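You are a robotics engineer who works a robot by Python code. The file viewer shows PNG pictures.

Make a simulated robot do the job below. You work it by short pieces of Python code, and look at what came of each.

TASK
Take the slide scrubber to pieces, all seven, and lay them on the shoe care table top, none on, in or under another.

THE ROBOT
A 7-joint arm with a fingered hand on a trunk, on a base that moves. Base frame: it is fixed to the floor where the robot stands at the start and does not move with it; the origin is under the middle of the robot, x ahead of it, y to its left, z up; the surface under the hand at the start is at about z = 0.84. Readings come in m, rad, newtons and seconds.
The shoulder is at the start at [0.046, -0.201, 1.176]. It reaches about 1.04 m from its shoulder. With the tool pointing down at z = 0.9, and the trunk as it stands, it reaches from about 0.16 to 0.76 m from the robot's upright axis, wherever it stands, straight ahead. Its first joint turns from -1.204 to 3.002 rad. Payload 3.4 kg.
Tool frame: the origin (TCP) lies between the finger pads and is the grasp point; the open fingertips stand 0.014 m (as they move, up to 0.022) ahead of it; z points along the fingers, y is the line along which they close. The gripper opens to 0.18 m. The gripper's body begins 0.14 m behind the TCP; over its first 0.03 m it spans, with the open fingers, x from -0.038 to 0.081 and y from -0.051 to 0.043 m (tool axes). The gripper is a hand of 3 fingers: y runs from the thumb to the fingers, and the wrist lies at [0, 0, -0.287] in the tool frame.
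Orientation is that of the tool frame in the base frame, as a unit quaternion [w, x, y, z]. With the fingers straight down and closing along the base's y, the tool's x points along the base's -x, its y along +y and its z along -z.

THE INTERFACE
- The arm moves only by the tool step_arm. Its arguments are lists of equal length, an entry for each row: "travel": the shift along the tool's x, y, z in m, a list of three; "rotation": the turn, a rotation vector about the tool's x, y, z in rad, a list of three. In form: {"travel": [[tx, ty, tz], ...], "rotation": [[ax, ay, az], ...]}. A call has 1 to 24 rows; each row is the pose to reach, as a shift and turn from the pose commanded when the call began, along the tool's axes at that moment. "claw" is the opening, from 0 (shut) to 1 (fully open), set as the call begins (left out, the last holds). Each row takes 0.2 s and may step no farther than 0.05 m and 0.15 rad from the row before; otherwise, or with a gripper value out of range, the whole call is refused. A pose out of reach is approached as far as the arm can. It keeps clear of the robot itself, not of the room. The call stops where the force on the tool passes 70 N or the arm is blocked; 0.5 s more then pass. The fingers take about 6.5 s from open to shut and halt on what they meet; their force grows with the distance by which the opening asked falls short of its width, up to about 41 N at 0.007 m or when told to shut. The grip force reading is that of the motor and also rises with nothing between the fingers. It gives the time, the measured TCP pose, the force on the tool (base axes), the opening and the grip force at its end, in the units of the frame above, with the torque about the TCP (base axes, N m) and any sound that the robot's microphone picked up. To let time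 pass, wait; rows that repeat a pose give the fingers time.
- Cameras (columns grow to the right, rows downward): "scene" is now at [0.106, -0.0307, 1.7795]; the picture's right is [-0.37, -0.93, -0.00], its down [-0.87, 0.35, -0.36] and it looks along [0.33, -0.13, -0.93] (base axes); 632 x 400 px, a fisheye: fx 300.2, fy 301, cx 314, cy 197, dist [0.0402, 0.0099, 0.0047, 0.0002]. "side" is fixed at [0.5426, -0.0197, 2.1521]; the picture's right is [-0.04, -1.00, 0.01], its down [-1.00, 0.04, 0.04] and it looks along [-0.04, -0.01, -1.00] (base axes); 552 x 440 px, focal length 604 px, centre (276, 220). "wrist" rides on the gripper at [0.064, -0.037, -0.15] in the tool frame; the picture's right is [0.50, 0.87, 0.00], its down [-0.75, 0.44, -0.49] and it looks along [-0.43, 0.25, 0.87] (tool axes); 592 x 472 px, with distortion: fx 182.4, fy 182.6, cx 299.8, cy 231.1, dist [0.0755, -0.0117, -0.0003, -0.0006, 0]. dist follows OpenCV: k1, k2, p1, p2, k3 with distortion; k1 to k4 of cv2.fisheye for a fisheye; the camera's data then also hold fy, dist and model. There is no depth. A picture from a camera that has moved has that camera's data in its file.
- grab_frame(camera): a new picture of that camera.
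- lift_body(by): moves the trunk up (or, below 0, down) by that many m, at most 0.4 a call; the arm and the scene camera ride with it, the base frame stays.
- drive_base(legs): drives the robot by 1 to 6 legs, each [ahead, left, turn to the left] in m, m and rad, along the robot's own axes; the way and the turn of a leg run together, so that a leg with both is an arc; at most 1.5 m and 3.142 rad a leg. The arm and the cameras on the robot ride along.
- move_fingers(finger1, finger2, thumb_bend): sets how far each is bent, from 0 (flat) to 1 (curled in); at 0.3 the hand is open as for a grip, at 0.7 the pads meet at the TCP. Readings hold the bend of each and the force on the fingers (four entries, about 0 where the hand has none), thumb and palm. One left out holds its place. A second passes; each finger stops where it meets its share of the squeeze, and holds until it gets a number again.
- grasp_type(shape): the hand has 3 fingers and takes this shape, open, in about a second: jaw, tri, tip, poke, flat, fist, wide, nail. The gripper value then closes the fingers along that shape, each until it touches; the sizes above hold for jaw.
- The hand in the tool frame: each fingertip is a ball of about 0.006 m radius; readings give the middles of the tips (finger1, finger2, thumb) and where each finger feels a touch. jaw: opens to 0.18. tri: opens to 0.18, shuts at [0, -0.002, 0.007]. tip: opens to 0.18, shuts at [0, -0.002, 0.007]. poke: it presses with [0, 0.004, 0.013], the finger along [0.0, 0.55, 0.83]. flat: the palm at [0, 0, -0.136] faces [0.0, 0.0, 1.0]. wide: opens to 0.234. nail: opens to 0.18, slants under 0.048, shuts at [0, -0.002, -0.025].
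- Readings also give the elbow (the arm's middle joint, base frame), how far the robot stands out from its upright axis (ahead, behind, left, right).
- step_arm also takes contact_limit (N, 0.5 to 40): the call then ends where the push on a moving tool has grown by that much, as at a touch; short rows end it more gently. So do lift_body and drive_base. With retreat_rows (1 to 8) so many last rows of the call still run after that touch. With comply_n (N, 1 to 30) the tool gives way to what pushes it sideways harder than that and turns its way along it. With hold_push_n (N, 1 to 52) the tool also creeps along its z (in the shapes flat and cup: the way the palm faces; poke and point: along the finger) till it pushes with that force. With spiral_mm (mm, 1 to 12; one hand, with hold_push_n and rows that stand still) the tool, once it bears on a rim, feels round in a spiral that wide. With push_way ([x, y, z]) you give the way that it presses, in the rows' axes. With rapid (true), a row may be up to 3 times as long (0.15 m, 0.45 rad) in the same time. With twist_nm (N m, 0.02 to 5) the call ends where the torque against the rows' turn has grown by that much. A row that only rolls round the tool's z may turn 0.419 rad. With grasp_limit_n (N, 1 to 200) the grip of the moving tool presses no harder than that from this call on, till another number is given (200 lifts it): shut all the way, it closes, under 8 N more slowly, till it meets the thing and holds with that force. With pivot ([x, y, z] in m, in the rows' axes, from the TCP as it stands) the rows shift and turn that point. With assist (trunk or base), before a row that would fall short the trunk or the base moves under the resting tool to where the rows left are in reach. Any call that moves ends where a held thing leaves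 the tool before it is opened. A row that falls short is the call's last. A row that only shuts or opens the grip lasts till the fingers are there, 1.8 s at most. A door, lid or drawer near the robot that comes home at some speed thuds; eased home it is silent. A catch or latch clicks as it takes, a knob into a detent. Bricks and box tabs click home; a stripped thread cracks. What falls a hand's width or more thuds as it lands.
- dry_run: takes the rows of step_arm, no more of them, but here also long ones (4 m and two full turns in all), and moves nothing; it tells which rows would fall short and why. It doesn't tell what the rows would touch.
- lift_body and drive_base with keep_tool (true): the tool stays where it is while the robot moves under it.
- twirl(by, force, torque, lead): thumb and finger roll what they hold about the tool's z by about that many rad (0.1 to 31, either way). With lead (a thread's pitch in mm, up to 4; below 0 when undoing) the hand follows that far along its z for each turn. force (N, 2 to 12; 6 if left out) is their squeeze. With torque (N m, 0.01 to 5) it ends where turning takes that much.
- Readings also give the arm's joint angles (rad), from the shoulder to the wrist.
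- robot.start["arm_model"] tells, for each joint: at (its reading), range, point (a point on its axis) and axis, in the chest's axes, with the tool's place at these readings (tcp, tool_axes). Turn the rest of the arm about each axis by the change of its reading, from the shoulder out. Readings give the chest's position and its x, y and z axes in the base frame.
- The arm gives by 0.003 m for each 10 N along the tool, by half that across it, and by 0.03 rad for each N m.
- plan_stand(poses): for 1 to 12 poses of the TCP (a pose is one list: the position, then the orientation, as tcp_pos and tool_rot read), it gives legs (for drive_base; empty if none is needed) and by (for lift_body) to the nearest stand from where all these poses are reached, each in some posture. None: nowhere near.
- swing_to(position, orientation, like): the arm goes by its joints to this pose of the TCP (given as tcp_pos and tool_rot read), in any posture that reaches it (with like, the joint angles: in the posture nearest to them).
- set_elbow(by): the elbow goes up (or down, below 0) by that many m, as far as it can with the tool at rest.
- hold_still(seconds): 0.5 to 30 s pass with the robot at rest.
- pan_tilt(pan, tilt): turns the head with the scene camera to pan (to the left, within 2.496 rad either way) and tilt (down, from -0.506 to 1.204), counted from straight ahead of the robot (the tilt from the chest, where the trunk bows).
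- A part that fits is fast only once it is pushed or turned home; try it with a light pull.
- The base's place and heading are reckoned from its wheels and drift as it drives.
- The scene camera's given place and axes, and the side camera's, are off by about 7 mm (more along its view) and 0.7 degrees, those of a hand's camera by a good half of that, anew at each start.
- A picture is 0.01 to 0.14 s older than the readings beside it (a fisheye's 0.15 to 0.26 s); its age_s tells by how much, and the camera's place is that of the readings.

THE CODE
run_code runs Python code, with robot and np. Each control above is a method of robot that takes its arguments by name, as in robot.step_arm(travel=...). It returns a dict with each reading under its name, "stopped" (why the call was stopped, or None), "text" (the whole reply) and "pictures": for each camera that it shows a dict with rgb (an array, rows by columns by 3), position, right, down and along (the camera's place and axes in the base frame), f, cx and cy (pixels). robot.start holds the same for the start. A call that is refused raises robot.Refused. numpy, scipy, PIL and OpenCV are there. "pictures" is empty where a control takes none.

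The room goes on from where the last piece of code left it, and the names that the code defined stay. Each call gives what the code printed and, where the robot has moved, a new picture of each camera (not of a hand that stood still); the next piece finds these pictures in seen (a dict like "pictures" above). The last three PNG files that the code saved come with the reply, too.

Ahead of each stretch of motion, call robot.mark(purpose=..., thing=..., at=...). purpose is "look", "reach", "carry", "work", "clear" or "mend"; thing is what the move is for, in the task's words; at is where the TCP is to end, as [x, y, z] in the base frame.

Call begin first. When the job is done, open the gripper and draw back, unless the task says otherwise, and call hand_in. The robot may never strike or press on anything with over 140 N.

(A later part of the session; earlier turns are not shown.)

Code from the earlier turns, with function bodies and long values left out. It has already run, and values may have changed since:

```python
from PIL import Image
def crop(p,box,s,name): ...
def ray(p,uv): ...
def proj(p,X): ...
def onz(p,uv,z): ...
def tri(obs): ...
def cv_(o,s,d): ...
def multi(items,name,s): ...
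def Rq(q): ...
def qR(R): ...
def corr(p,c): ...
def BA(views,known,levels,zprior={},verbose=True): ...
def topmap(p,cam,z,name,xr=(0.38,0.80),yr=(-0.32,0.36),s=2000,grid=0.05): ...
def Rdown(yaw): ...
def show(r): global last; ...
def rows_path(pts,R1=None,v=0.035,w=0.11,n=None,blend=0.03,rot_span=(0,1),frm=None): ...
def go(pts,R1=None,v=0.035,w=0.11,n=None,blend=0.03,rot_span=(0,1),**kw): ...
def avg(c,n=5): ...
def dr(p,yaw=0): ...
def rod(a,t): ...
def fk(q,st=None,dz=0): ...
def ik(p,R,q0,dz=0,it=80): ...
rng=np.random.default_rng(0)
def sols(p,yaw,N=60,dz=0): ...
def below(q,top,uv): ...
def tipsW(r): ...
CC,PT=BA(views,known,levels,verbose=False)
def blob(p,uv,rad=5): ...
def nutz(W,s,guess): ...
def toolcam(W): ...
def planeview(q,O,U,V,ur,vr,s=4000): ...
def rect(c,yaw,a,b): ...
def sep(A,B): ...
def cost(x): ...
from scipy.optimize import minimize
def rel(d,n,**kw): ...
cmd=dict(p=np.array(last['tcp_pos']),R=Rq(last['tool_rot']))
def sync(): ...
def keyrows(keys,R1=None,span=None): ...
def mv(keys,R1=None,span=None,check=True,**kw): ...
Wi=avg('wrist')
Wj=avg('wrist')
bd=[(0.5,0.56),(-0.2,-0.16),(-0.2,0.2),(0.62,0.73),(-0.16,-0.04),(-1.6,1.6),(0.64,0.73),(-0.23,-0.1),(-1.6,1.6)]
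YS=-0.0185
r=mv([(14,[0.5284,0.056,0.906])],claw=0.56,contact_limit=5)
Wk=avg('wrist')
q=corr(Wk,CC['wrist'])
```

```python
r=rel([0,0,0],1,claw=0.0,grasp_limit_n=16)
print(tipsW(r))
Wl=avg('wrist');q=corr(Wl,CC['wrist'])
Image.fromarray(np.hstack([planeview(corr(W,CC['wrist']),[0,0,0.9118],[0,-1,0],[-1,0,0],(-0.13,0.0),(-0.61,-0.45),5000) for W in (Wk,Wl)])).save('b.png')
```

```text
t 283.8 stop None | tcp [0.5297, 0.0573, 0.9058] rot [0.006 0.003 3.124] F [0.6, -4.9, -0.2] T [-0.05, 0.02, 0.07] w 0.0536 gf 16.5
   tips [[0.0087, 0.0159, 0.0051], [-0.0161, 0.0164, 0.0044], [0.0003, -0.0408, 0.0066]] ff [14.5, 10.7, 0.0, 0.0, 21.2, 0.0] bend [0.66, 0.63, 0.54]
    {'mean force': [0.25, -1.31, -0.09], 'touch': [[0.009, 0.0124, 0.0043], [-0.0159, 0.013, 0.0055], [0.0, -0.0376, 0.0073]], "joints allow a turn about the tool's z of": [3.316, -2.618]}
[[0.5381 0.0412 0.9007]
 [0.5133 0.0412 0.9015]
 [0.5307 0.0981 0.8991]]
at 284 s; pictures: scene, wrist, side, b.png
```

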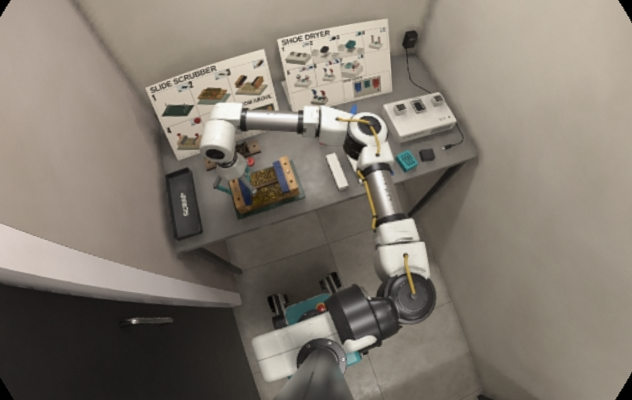

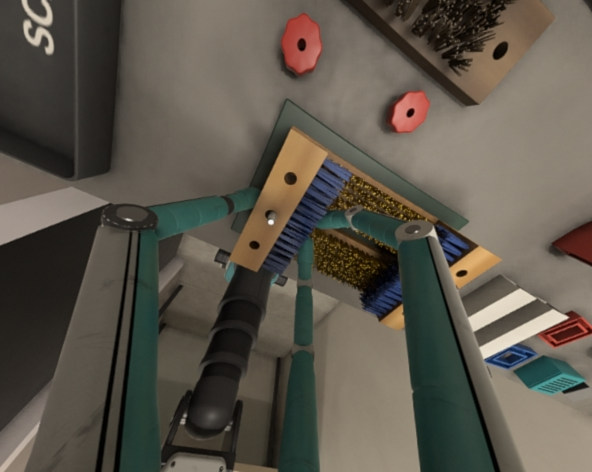

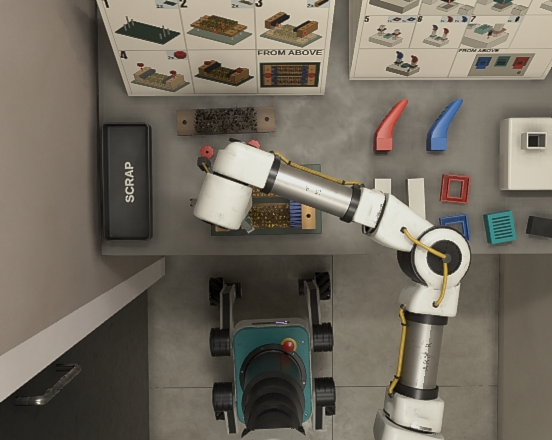

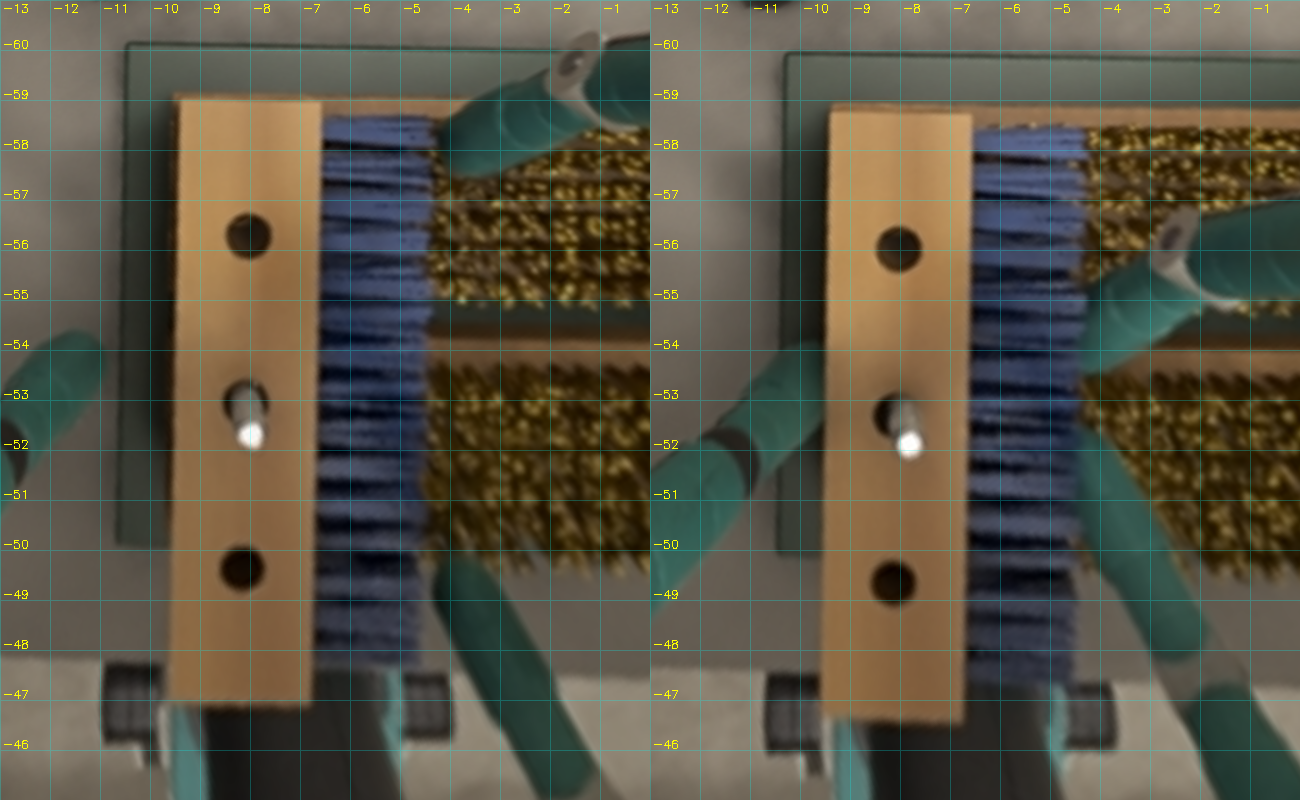

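```python
robot.mark(purpose='carry',thing='left side brush of the slide scrubber',at=[0.705,-0.195,0.884])
c=cmd['p'].copy()
r=mv([(2,[c[0],c[1]-0.0012,c[2]+0.004]),(8,[c[0],c[1]-0.0012,c[2]+0.03])],contact_limit=10)
Wm=avg('wrist');Sm=avg('scene');multi([(Wl,(200,80,400,300)),(Wm,(200,80,400,300))],'a.png',3.5)
```

```text
t 285.9 stop None | tcp [0.5287, 0.0548, 0.937] rot [0.003 0.006 3.126] F [-0.5, -2.9, -2.1] T [-0.1, 0.01, 0.01] w 0.0545 gf 16.8
   tips [[0.0082, 0.0143, 0.0055], [-0.0176, 0.0142, 0.0048], [0.0001, -0.0424, 0.0079]] ff [15.1, 11.2, 0.1, 0.1, 23.5, 0.0] bend [0.67, 0.63, 0.53]
    {'touch': [[0.0093, 0.0113, 0.0056], [-0.0182, 0.0103, 0.0044], [-0.0001, -0.04, 0.007]], "joints allow a turn about the tool's z of": [3.316, -2.618]}
at 286 s; pictures: scene, wrist, side, a.png
```

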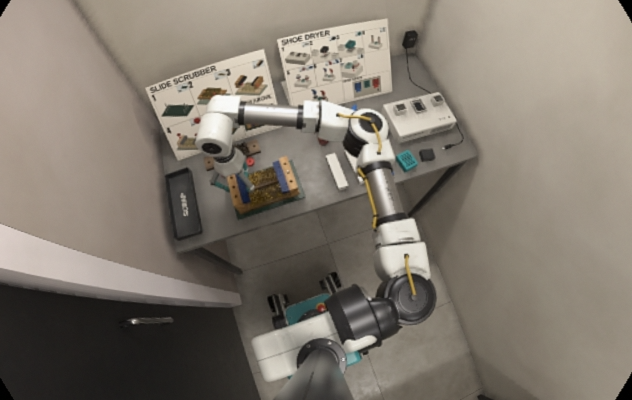

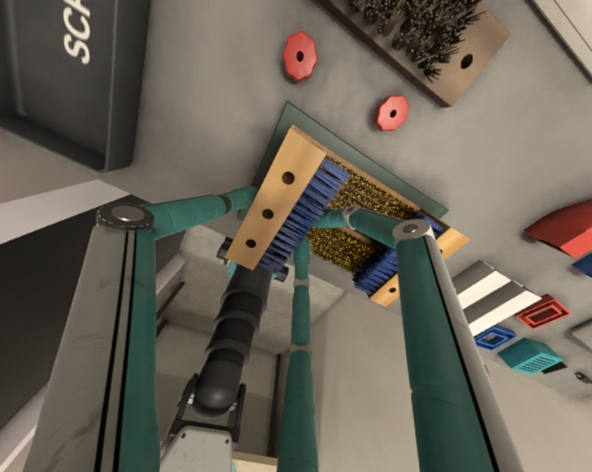

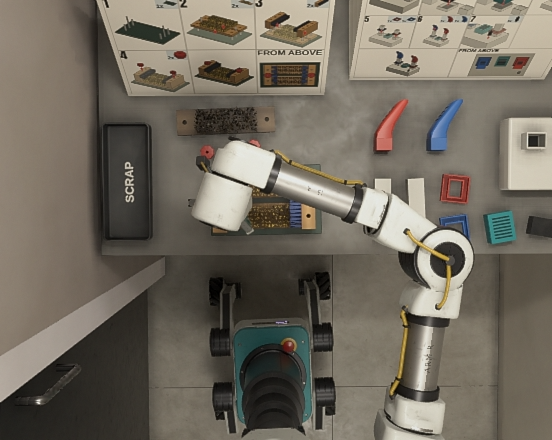

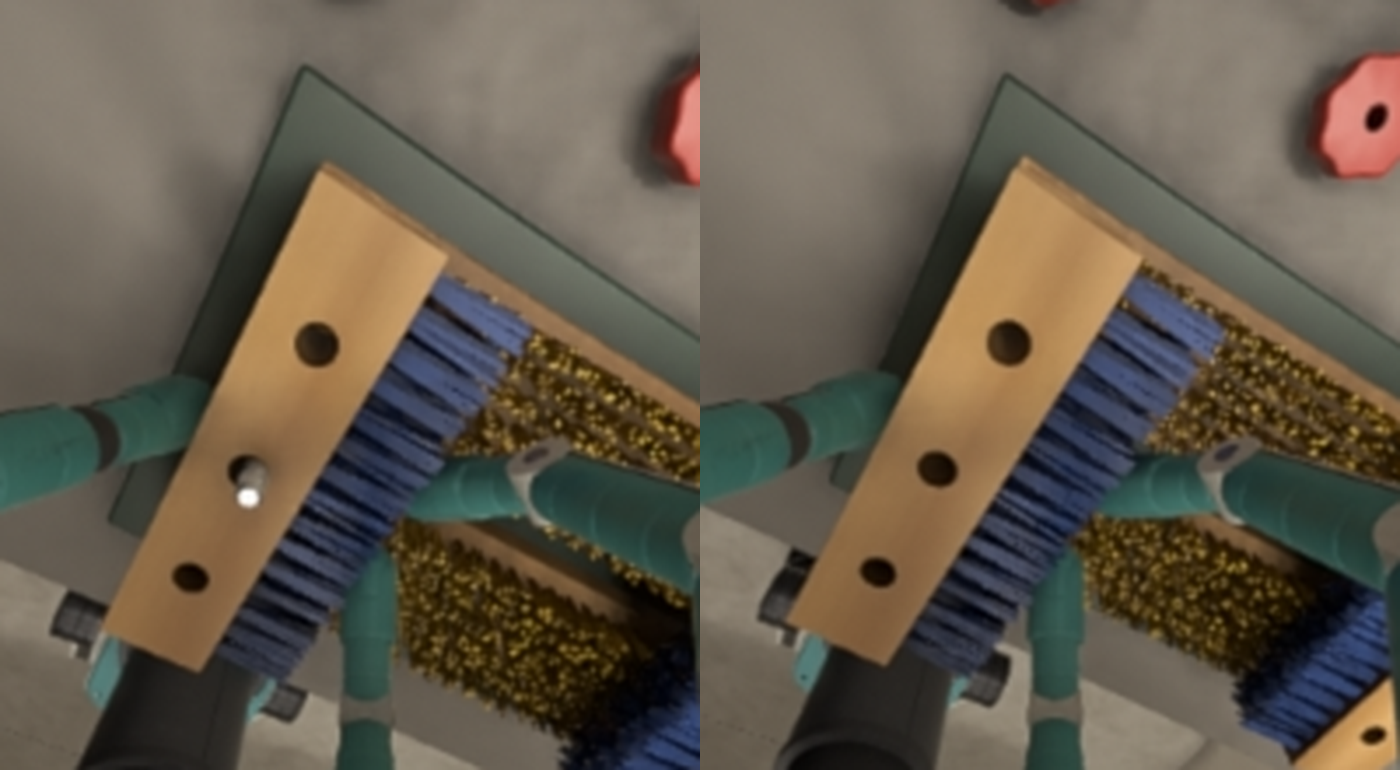

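```python
r=mv([(10,[None,cmd['p'][1]-0.001,0.99])],contact_limit=10)
Wn=avg('wrist');Sn=avg('scene');multi([(Wm,(200,80,400,300)),(Wn,(200,80,400,300))],'a.png',3.5);crop(Sn,(190,125,320,230),9,'b.png')
```

```text
t 288.8 stop None | tcp [0.527, 0.0543, 0.9921] rot [ 0.003 -0.     3.122] F [0.5, 0.5, -0.8] T [0.0, 0.02, -0.02] w 0.0556 gf 16.0
   tips [[0.0079, 0.0145, 0.0041], [-0.0176, 0.0129, 0.0047], [0.0003, -0.0444, 0.0076]] ff [13.9, 10.2, 0.1, 0.1, 24.1, 0.0] bend [0.67, 0.63, 0.53]
    {'touch': [[0.0095, 0.0091, 0.0044], [-0.0186, 0.0094, 0.0042], [0.0002, -0.0409, 0.0076]], "joints allow a turn about the tool's z of": [3.316, -2.618]}
at 289 s; pictures: scene, wrist, side, a.png, b.png
```

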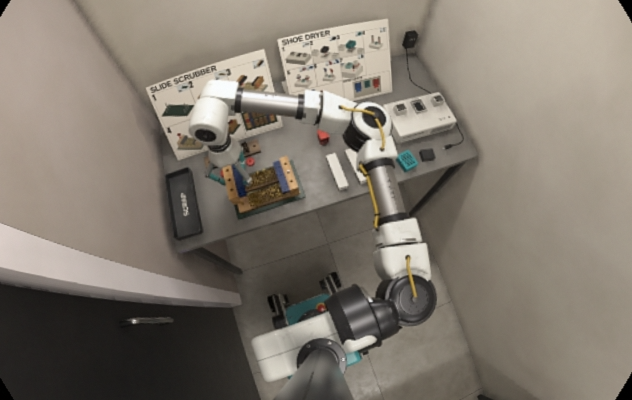

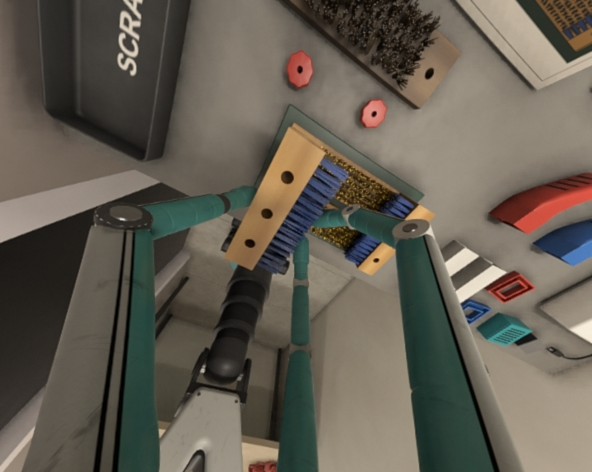

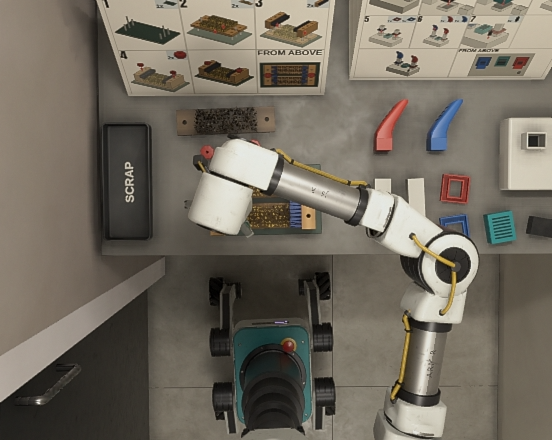

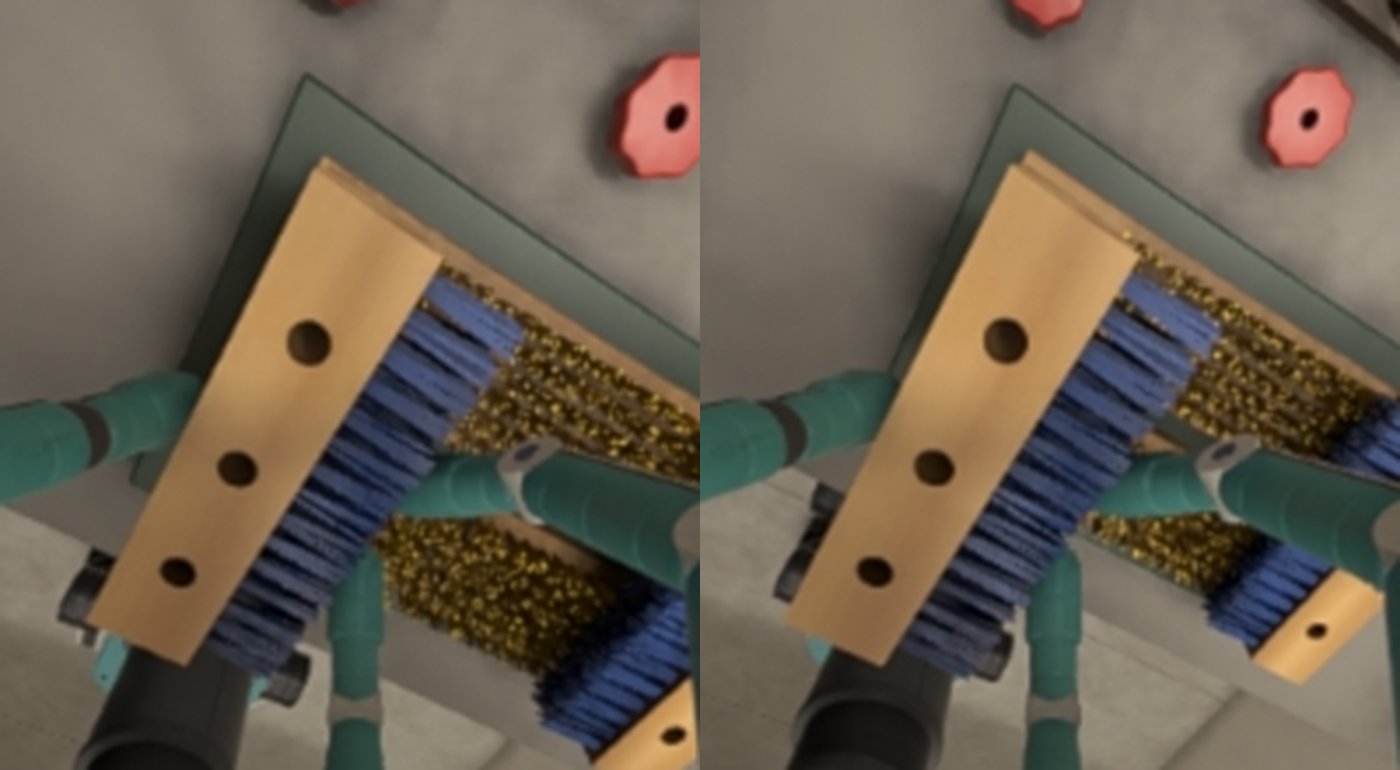

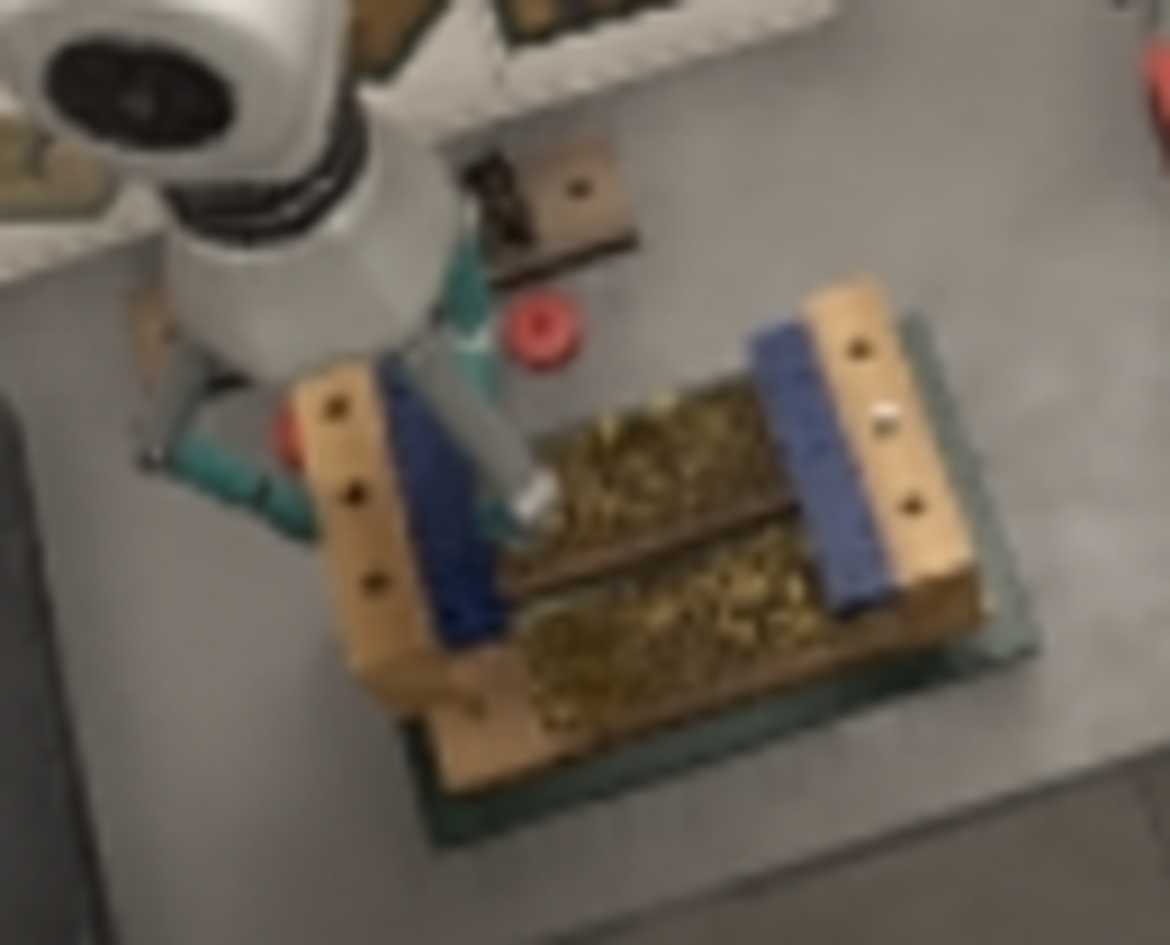

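```python
robot.mark(purpose='carry',thing='left side brush of the slide scrubber',at=[0.707,-0.201,0.883])
r=mv([(8,[0.63,-0.085,0.988]),(15,[0.705,-0.199,0.95]),(21,[0.707,-0.201,0.896])],Rdown(np.pi-0.03))
print(r['joint angles'])
Wo=avg('wrist');q=corr(Wo,CC['wrist'])
Image.fromarray(np.hstack([planeview(q,[0,0,z],[0,-1,0],[-1,0,0],(0.1,0.3),(-0.83,-0.6),3500) for z in (0.839,r['tcp_pos'][2]+0.006)])).save('b.png')
```

```text
t 293.4 stop None | tcp [0.7069, -0.2, 0.8957] rot [-0.    -0.     3.106] F [0.6, 0.1, -1.4] T [-0.03, 0.02, -0.04] w 0.0556 gf 16.0
   tips [[0.0079, 0.0145, 0.0041], [-0.0176, 0.0129, 0.0047], [0.0003, -0.0444, 0.0076]] ff [13.9, 10.3, 0.0, 0.0, 24.0, 0.0] bend [0.67, 0.63, 0.53]
    {'touch': [[0.0086, 0.01, 0.0048], [-0.0179, 0.0085, 0.0044], [0.0002, -0.041, 0.0075]], "joints allow a turn about the tool's z of": [4.189, -1.745]}
[1.625, 0.541, -1.452, 0.967, -1.658, 1.637, -1.115]
at 293 s; pictures: scene, wrist, side, b.png
```

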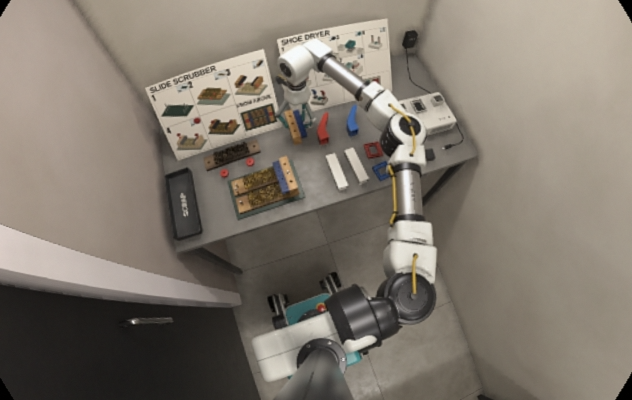

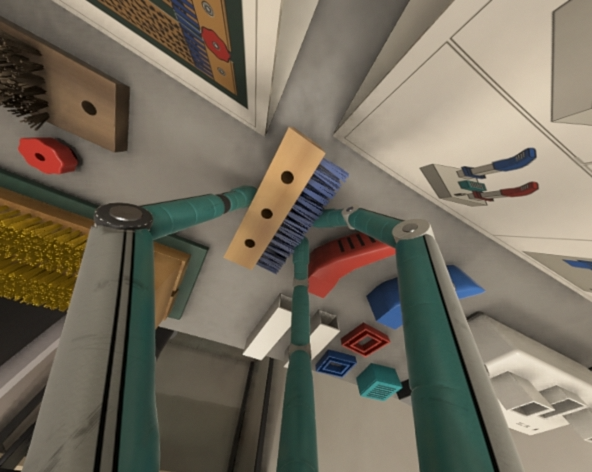

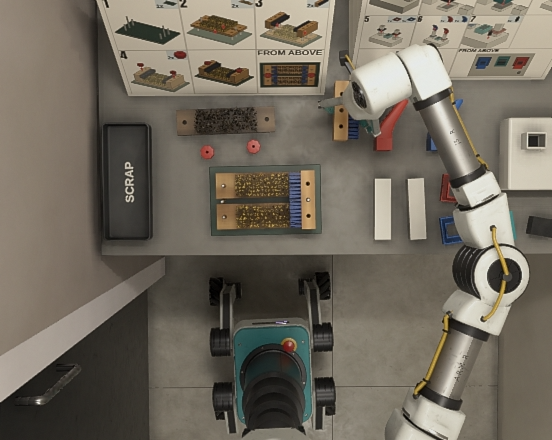

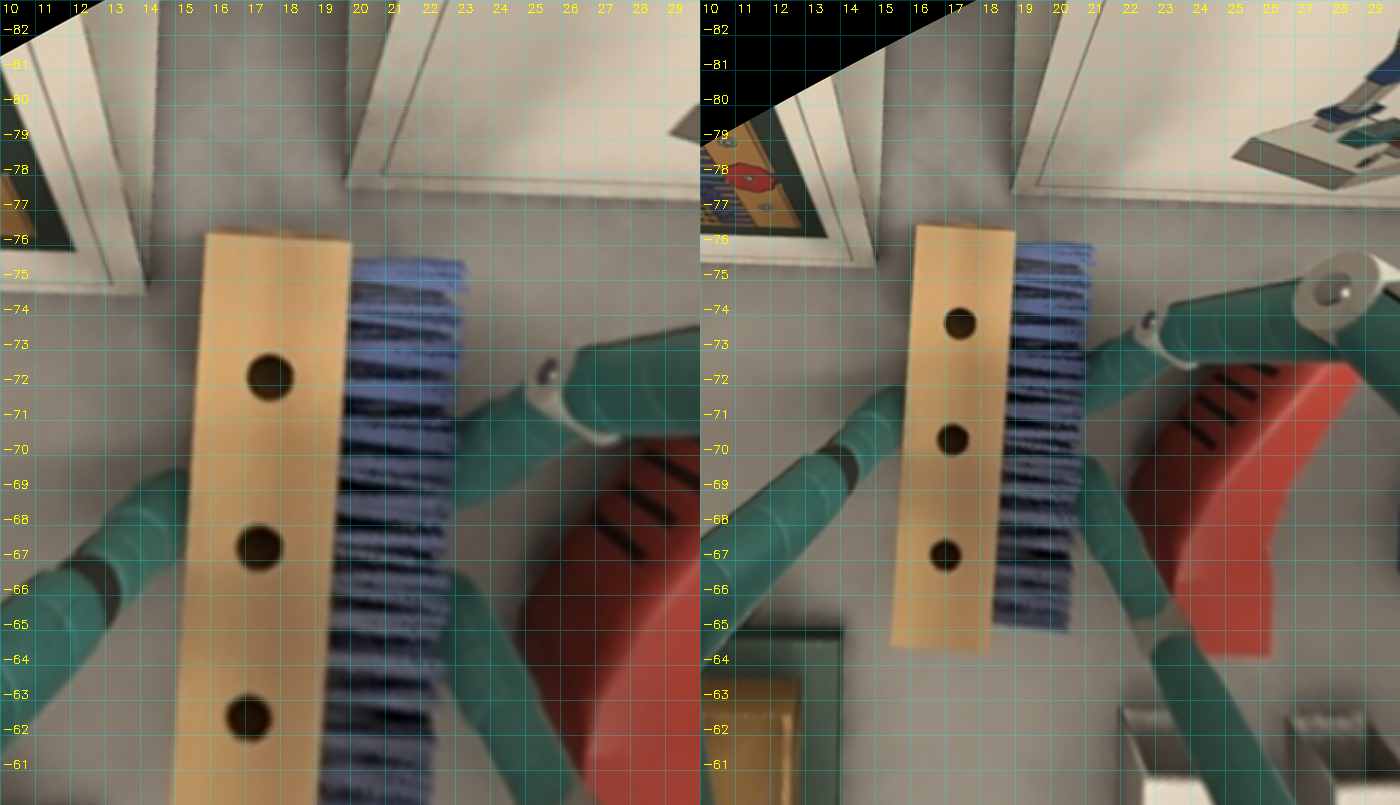

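```python
r=mv([(3,[0.710,-0.203,0.889]),(9,[0.710,-0.203,0.876])],contact_limit=3)
if r['stopped'] and r['tcp_pos'][2]<0.887:
    robot.mark(purpose='clear',thing='left side brush of the slide scrubber',at=[0.71,-0.203,0.95])
    r=rel([0,0,0],1,claw=0.5)
Wp=avg('wrist');crop(Wp,(170,90,430,330),4.5,'a.png');print(tipsW(r))
```

```text
t 295.6 stop stopped in row 9: the force on the tool changed by as much as was asked; the commanded pose now lies on the row's line, as far along as the tool got | tcp [0.7087, -0.2026, 0.8818] rot [ 0.003 -0.003  3.106] F [-0.6, -0.5, -0.8] T [0.02, 0.04, 0.01] w 0.0558 gf 15.9
   tips [[0.0078, 0.0128, 0.0042], [-0.0176, 0.0129, 0.0047], [0.0003, -0.0444, 0.0076]] ff [13.7, 10.1, 0.1, 0.1, 24.1, 0.0] bend [0.67, 0.63, 0.52]
    {'touch': [[0.009, 0.0097, 0.0052], [-0.0182, 0.0091, 0.0043], [-0.0004, -0.0409, 0.007]], "joints allow a turn about the tool's z of": [4.189, -1.745], 'stopped in row 9': "the force on the tool changed by as much as was asked; the commanded pose now lies on the row's line, as far along as the tool got"}
t 297.5 stop None | tcp [0.7108, -0.2023, 0.8817] rot [-0.    -0.     3.106] F [-0.7, -0.5, 0.0] T [-0.02, 0.02, 0.02] w 0.09 gf 0.0
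   tips [[0.0445, 0.0263, 0.0072], [-0.0441, 0.0256, 0.0078], [-0.0005, -0.0524, 0.0068]] ff [0.0, 0.0, 0.0, 0.0, 0.0, 0.1] bend [0.5, 0.5, 0.5]
    {'mean force': [-0.11, -0.06, 0.03], "joints allow a turn about the tool's z of": [4.189, -1.745]}
[[ 0.7543 -0.2302  0.8745]
 [ 0.6658 -0.2263  0.8739]
 [ 0.7122 -0.1499  0.8749]]
at 297 s; pictures: scene, wrist, side, a.png
```

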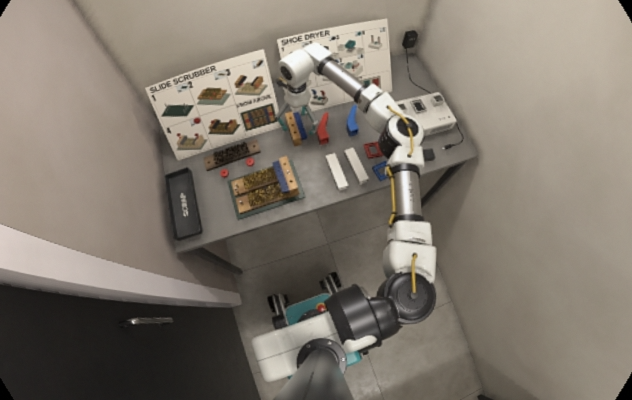

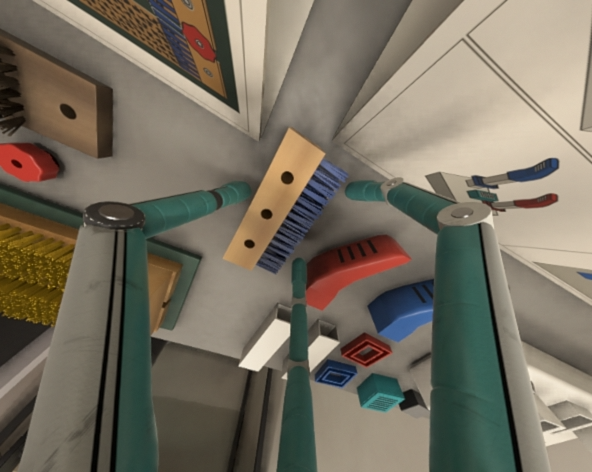

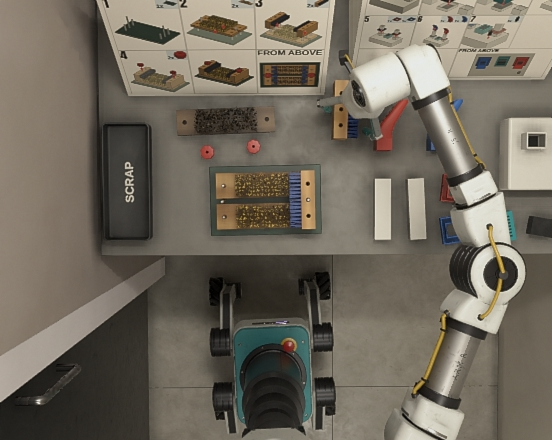

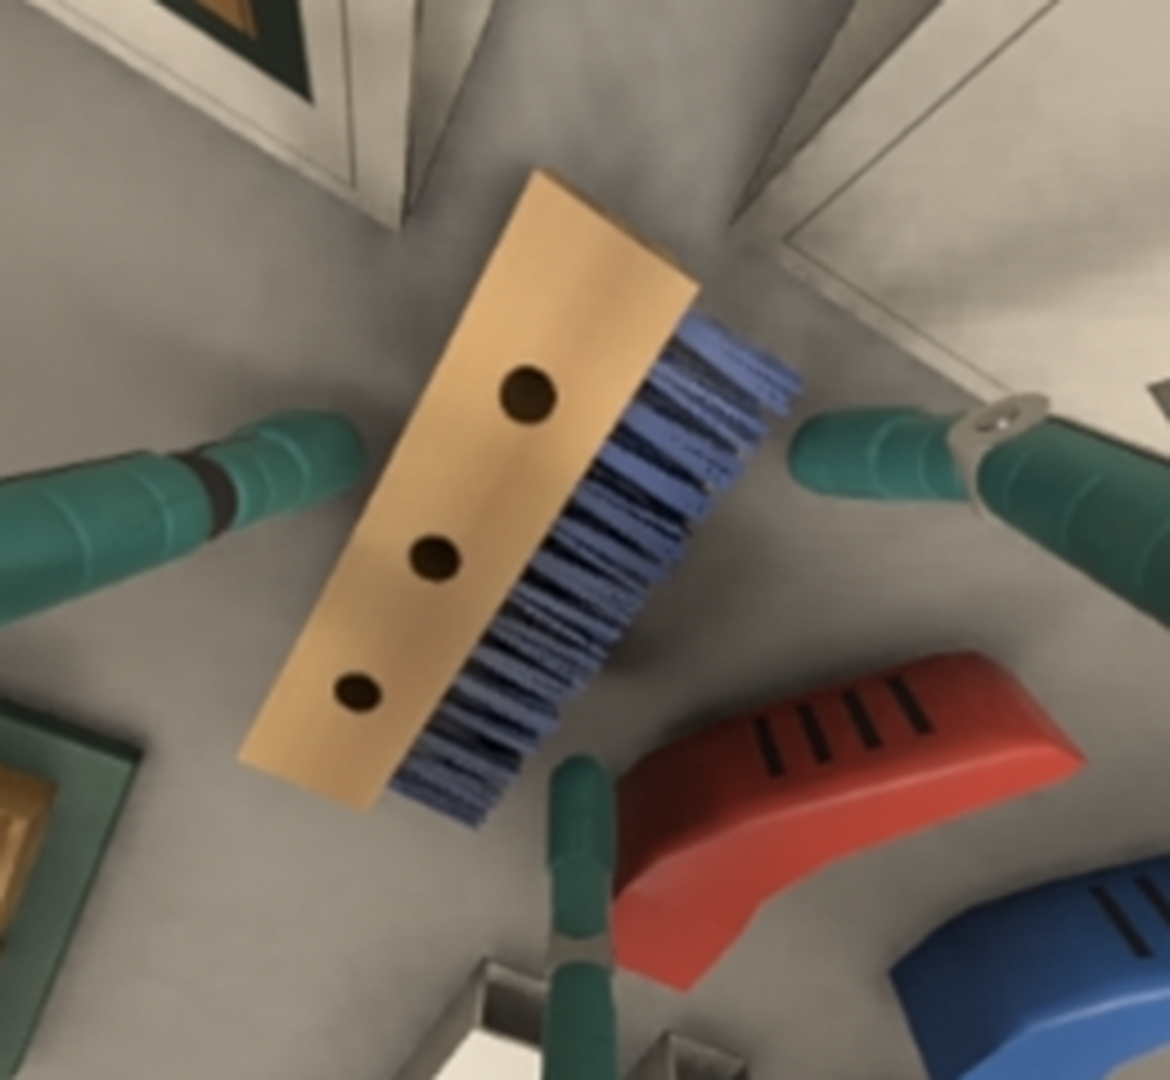

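```python
sync()
robot.mark(purpose='reach',thing='right side brush of the slide scrubber',at=[0.526,-0.098,0.906])
r=mv([(4,[0.71,-0.202,0.925]),(9,[0.63,-0.155,0.965]),(15,[0.527,-0.098,0.95]),(18,[0.526,-0.098,0.933])],Rdown(np.pi+YS),span=(4,15))
r=mv([(6,[0.526,-0.098,0.906])],claw=0.53,contact_limit=5)
Wq=avg('wrist');q=corr(Wq,CC['wrist'])
Image.fromarray(np.hstack([planeview(q,[0,0,z],[0,-1,0],[-1,0,0],(0.02,0.15),(-0.61,-0.45),5000) for z in (0.9118,0.9)])).save('b.png');print(tipsW(r))
crop(Wq,(0,0,370,290),3.5,'a.png')
```

```text
t 301.4 stop None | tcp [0.5254, -0.0979, 0.9337] rot [ 0.006 -0.006  3.122] F [-0.7, 0.2, -0.3] T [-0.05, 0.0, 0.01] w 0.0895 gf 0.1
   tips [[0.0445, 0.0263, 0.0072], [-0.0441, 0.0256, 0.0078], [-0.0005, -0.0524, 0.0068]] ff [0.0, 0.1, 0.0, 0.0, 0.0, 0.0] bend [0.5, 0.5, 0.5]
    {"joints allow a turn about the tool's z of": [3.491, -2.443]}
t 303.2 stop None | tcp [0.525, -0.0983, 0.9057] rot [ 0.006 -0.006  3.124] F [-0.1, 0.5, 1.4] T [0.0, -0.03, -0.01] w 0.0949 gf 0.2
   tips [[0.0472, 0.027, 0.0069], [-0.0477, 0.0275, 0.0074], [0.0005, -0.0542, 0.0073]] ff [0.1, 0.0, 0.0, 0.0, 0.0, 0.0] bend [0.49, 0.49, 0.49]
    {"joints allow a turn about the tool's z of": [3.491, -2.443]}
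[[ 0.5717 -0.1261  0.8985]
 [ 0.4768 -0.1249  0.8984]
 [ 0.5264 -0.0441  0.8986]]
at 303 s; pictures: scene, wrist, side, b.png, a.png
```

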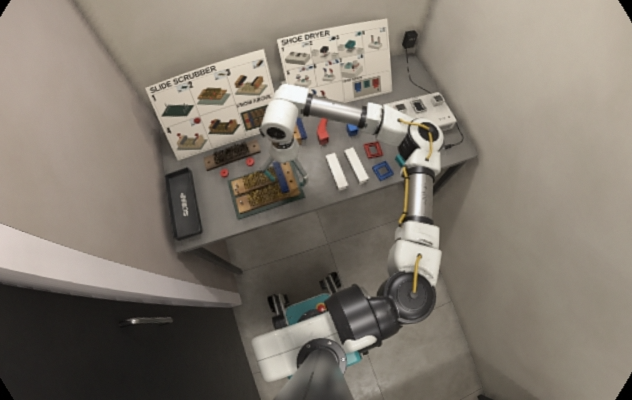

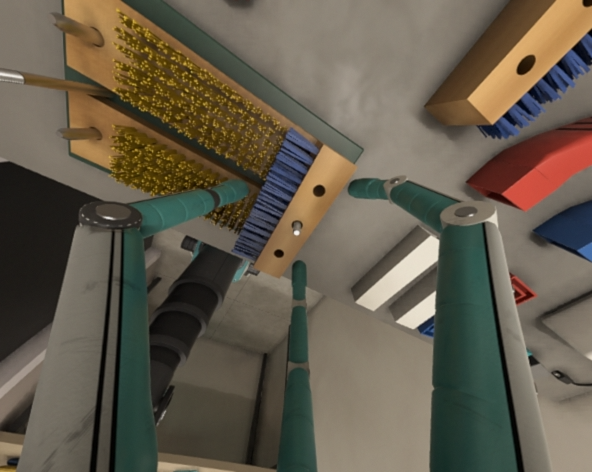

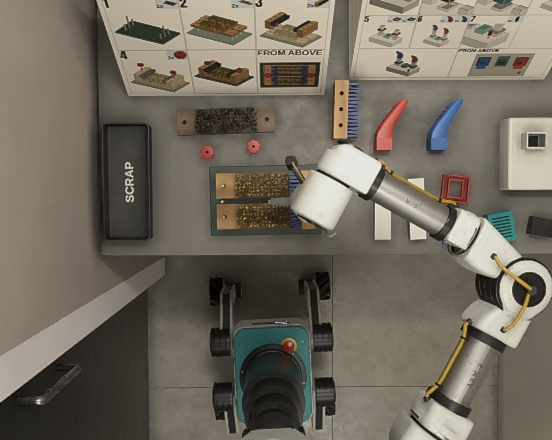

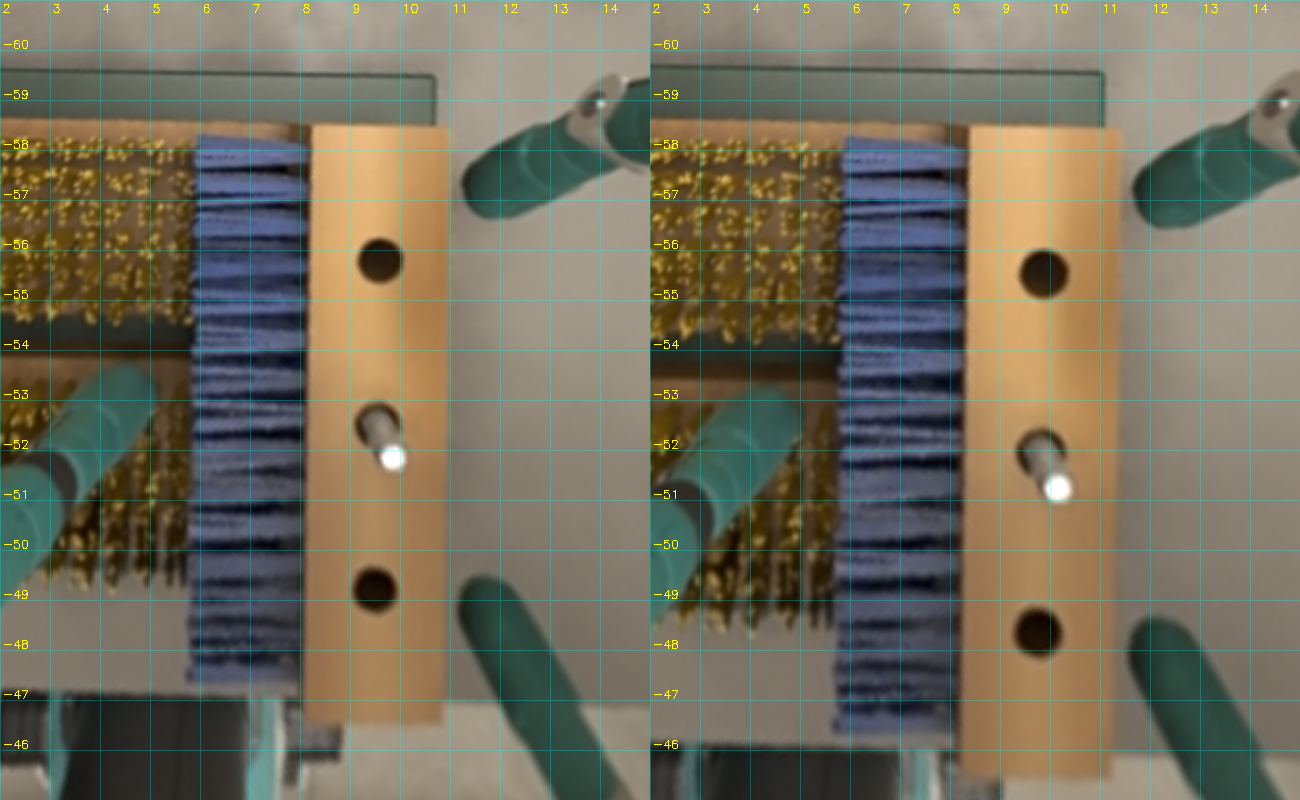

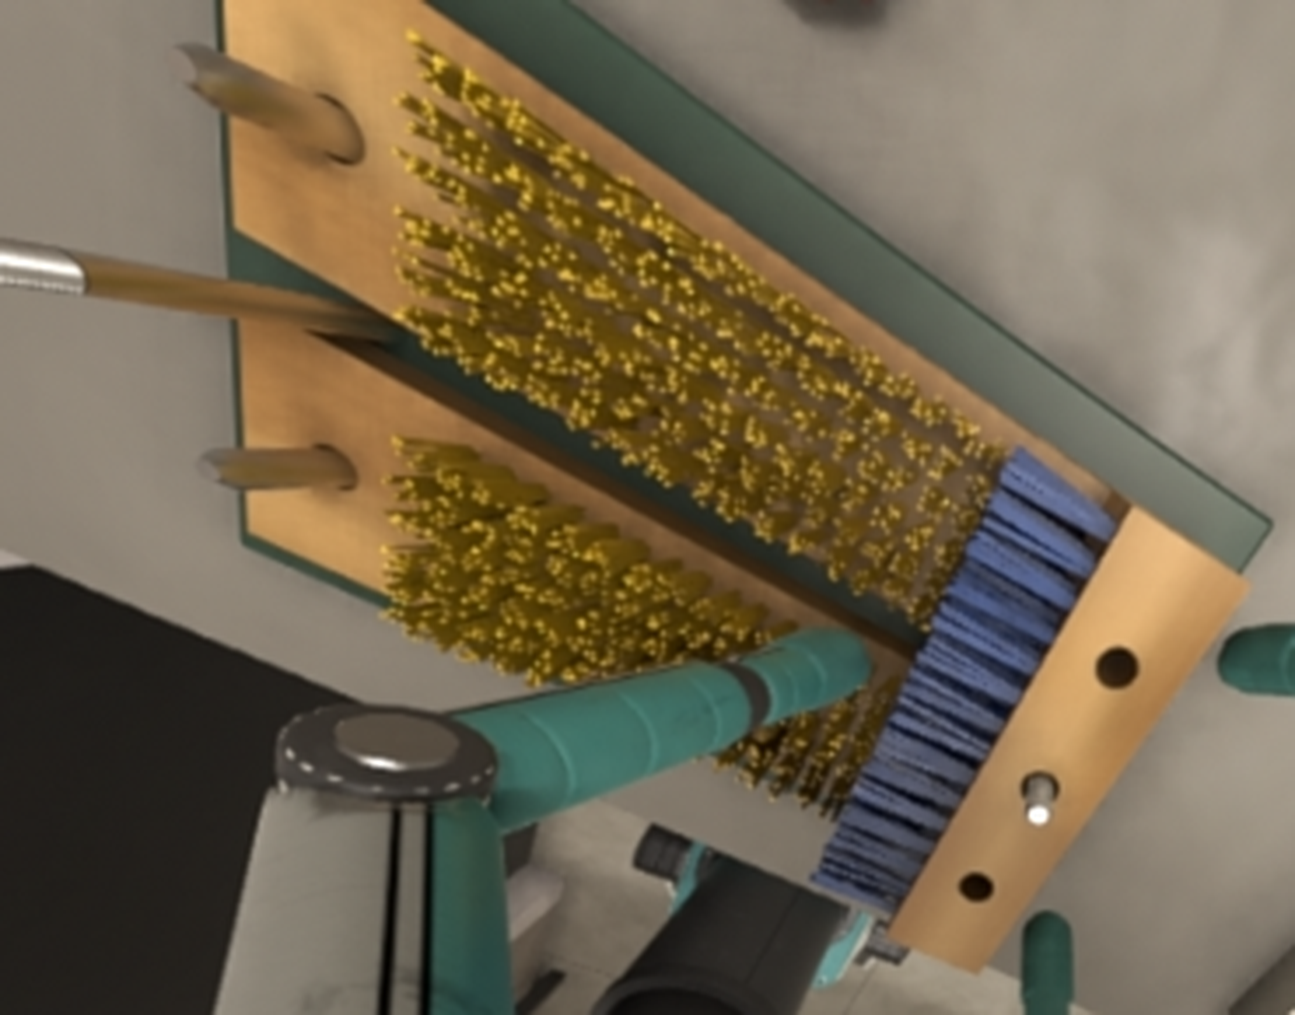

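```python
r=rel([0,0,0],1,claw=0.0,grasp_limit_n=13)
ff=r['finger forces'];print(tipsW(r))
if min(ff[0],ff[1],ff[4])>4 and abs(r['force'][1])<7:
    robot.mark(purpose='carry',thing='right side brush of the slide scrubber',at=[0.675,-0.099,0.883])
    c=cmd['p'].copy();dy=float(np.clip(r['force'][1]*0.0006,-0.003,0.003))
    r=mv([(2,[c[0],c[1]+dy,c[2]+0.005]),(17,[c[0],c[1]+dy,0.988])],contact_limit=10)
Wr=avg('wrist');multi([(Wq,(200,100,400,320)),(Wr,(200,100,400,320))],'a.png',3.5)
Image.fromarray(planeview(toolcam(Wr),[0,0,-0.006],[0,1,0],[-1,0,0],(-0.07,0.07),(-0.08,0.08),5000)).save('b.png')
```

```text
t 308.9 stop None | tcp [0.5241, -0.0996, 0.9053] rot [ 0.003 -0.006  3.12 ] F [2.3, -5.9, 0.8] T [-0.08, -0.02, -0.05] w 0.0552 gf 7.1
   tips [[0.0099, 0.0132, 0.0105], [-0.0292, 0.0172, 0.007], [-0.0002, -0.048, 0.0085]] ff [6.3, 0.0, 0.0, 0.1, 0.5, 0.1] bend [0.66, 0.58, 0.52]
    {'mean force': [0.66, -1.87, 0.19], 'touch': [[0.0106, 0.0093, 0.0106], None, [-0.0003, -0.0416, 0.0063]], "joints allow a turn about the tool's z of": [3.491, -2.443]}
[[ 0.5337 -0.113   0.8947]
 [ 0.4945 -0.1161  0.8983]
 [ 0.5249 -0.0516  0.897 ]]
at 309 s; pictures: scene, wrist, side, a.png, b.png
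```

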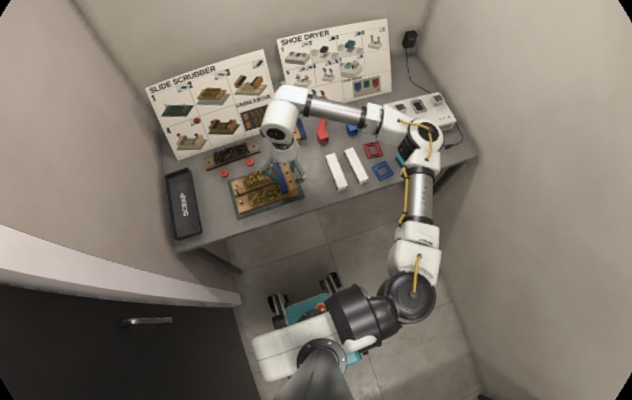

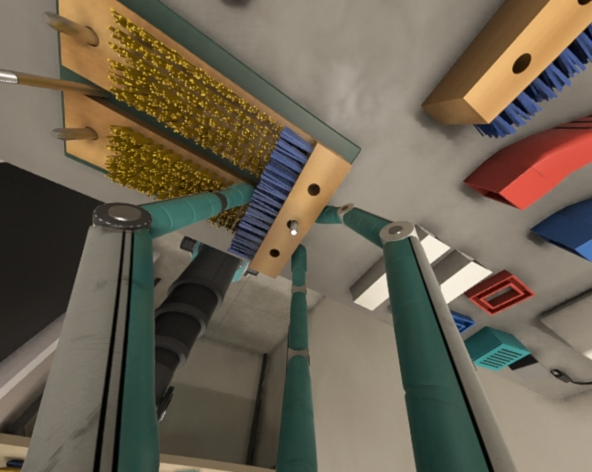

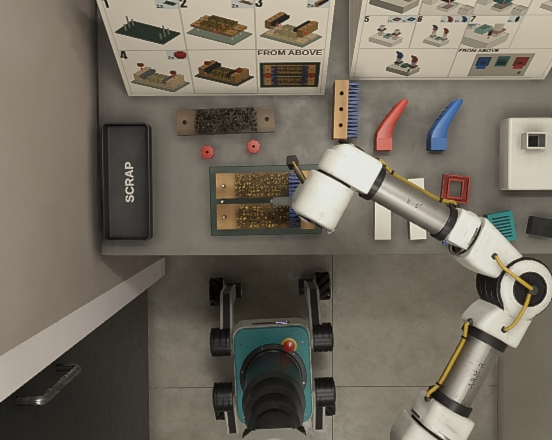

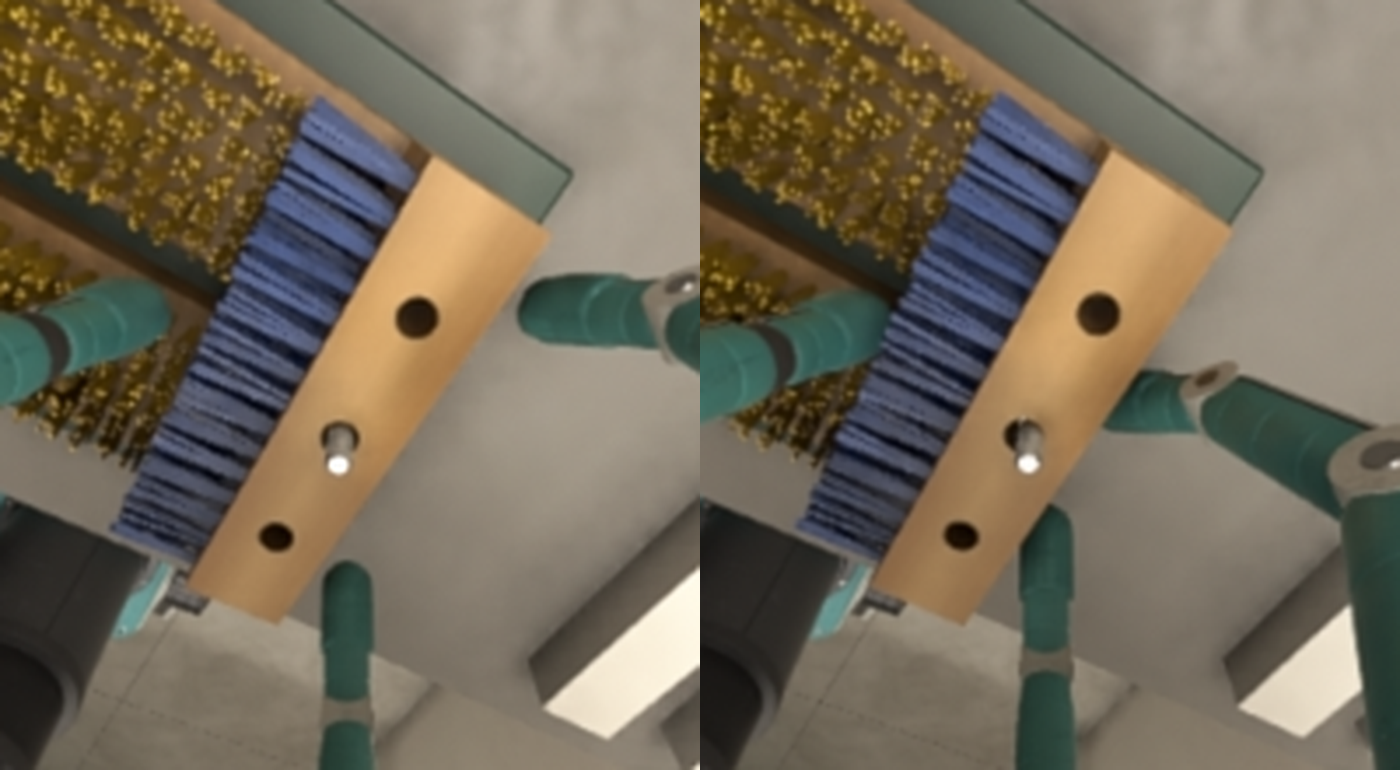

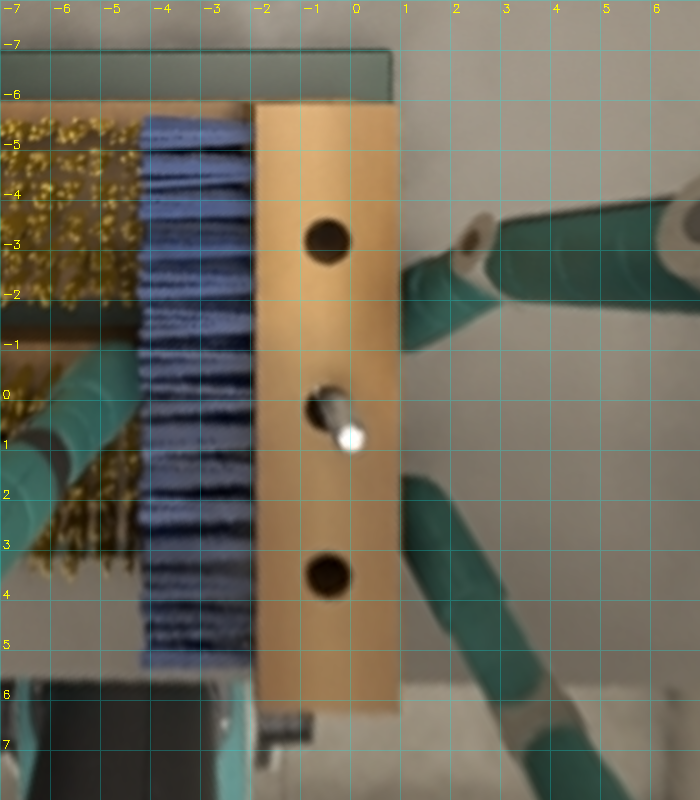

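```python
r=show(robot.hold_still(seconds=0.6));print(tipsW(r))
```

```text
t 309.5 stop None | tcp [0.5239, -0.0995, 0.9051] rot [ 0.003 -0.006  3.124] F [2.1, -5.7, -1.0] T [-0.09, -0.01, 0.13] w 0.048 gf 12.6
   tips [[-0.0016, 0.0119, 0.0065], [-0.0131, 0.0125, 0.0041], [-0.0001, -0.046, 0.0067]] ff [14.5, 7.0, 0.0, 0.0, 15.1, 0.0] bend [0.71, 0.65, 0.52]
    {'mean force': [1.99, -5.15, -0.18], 'touch': [[-0.002, 0.0085, 0.0075], [-0.0134, 0.0086, 0.0046], [-0.0003, -0.0424, 0.0072]]}
[[ 0.5221 -0.1113  0.8986]
 [ 0.5106 -0.1117  0.901 ]
 [ 0.5246 -0.0535  0.8986]]
at 309 s; pictures: scene, wrist, side
```

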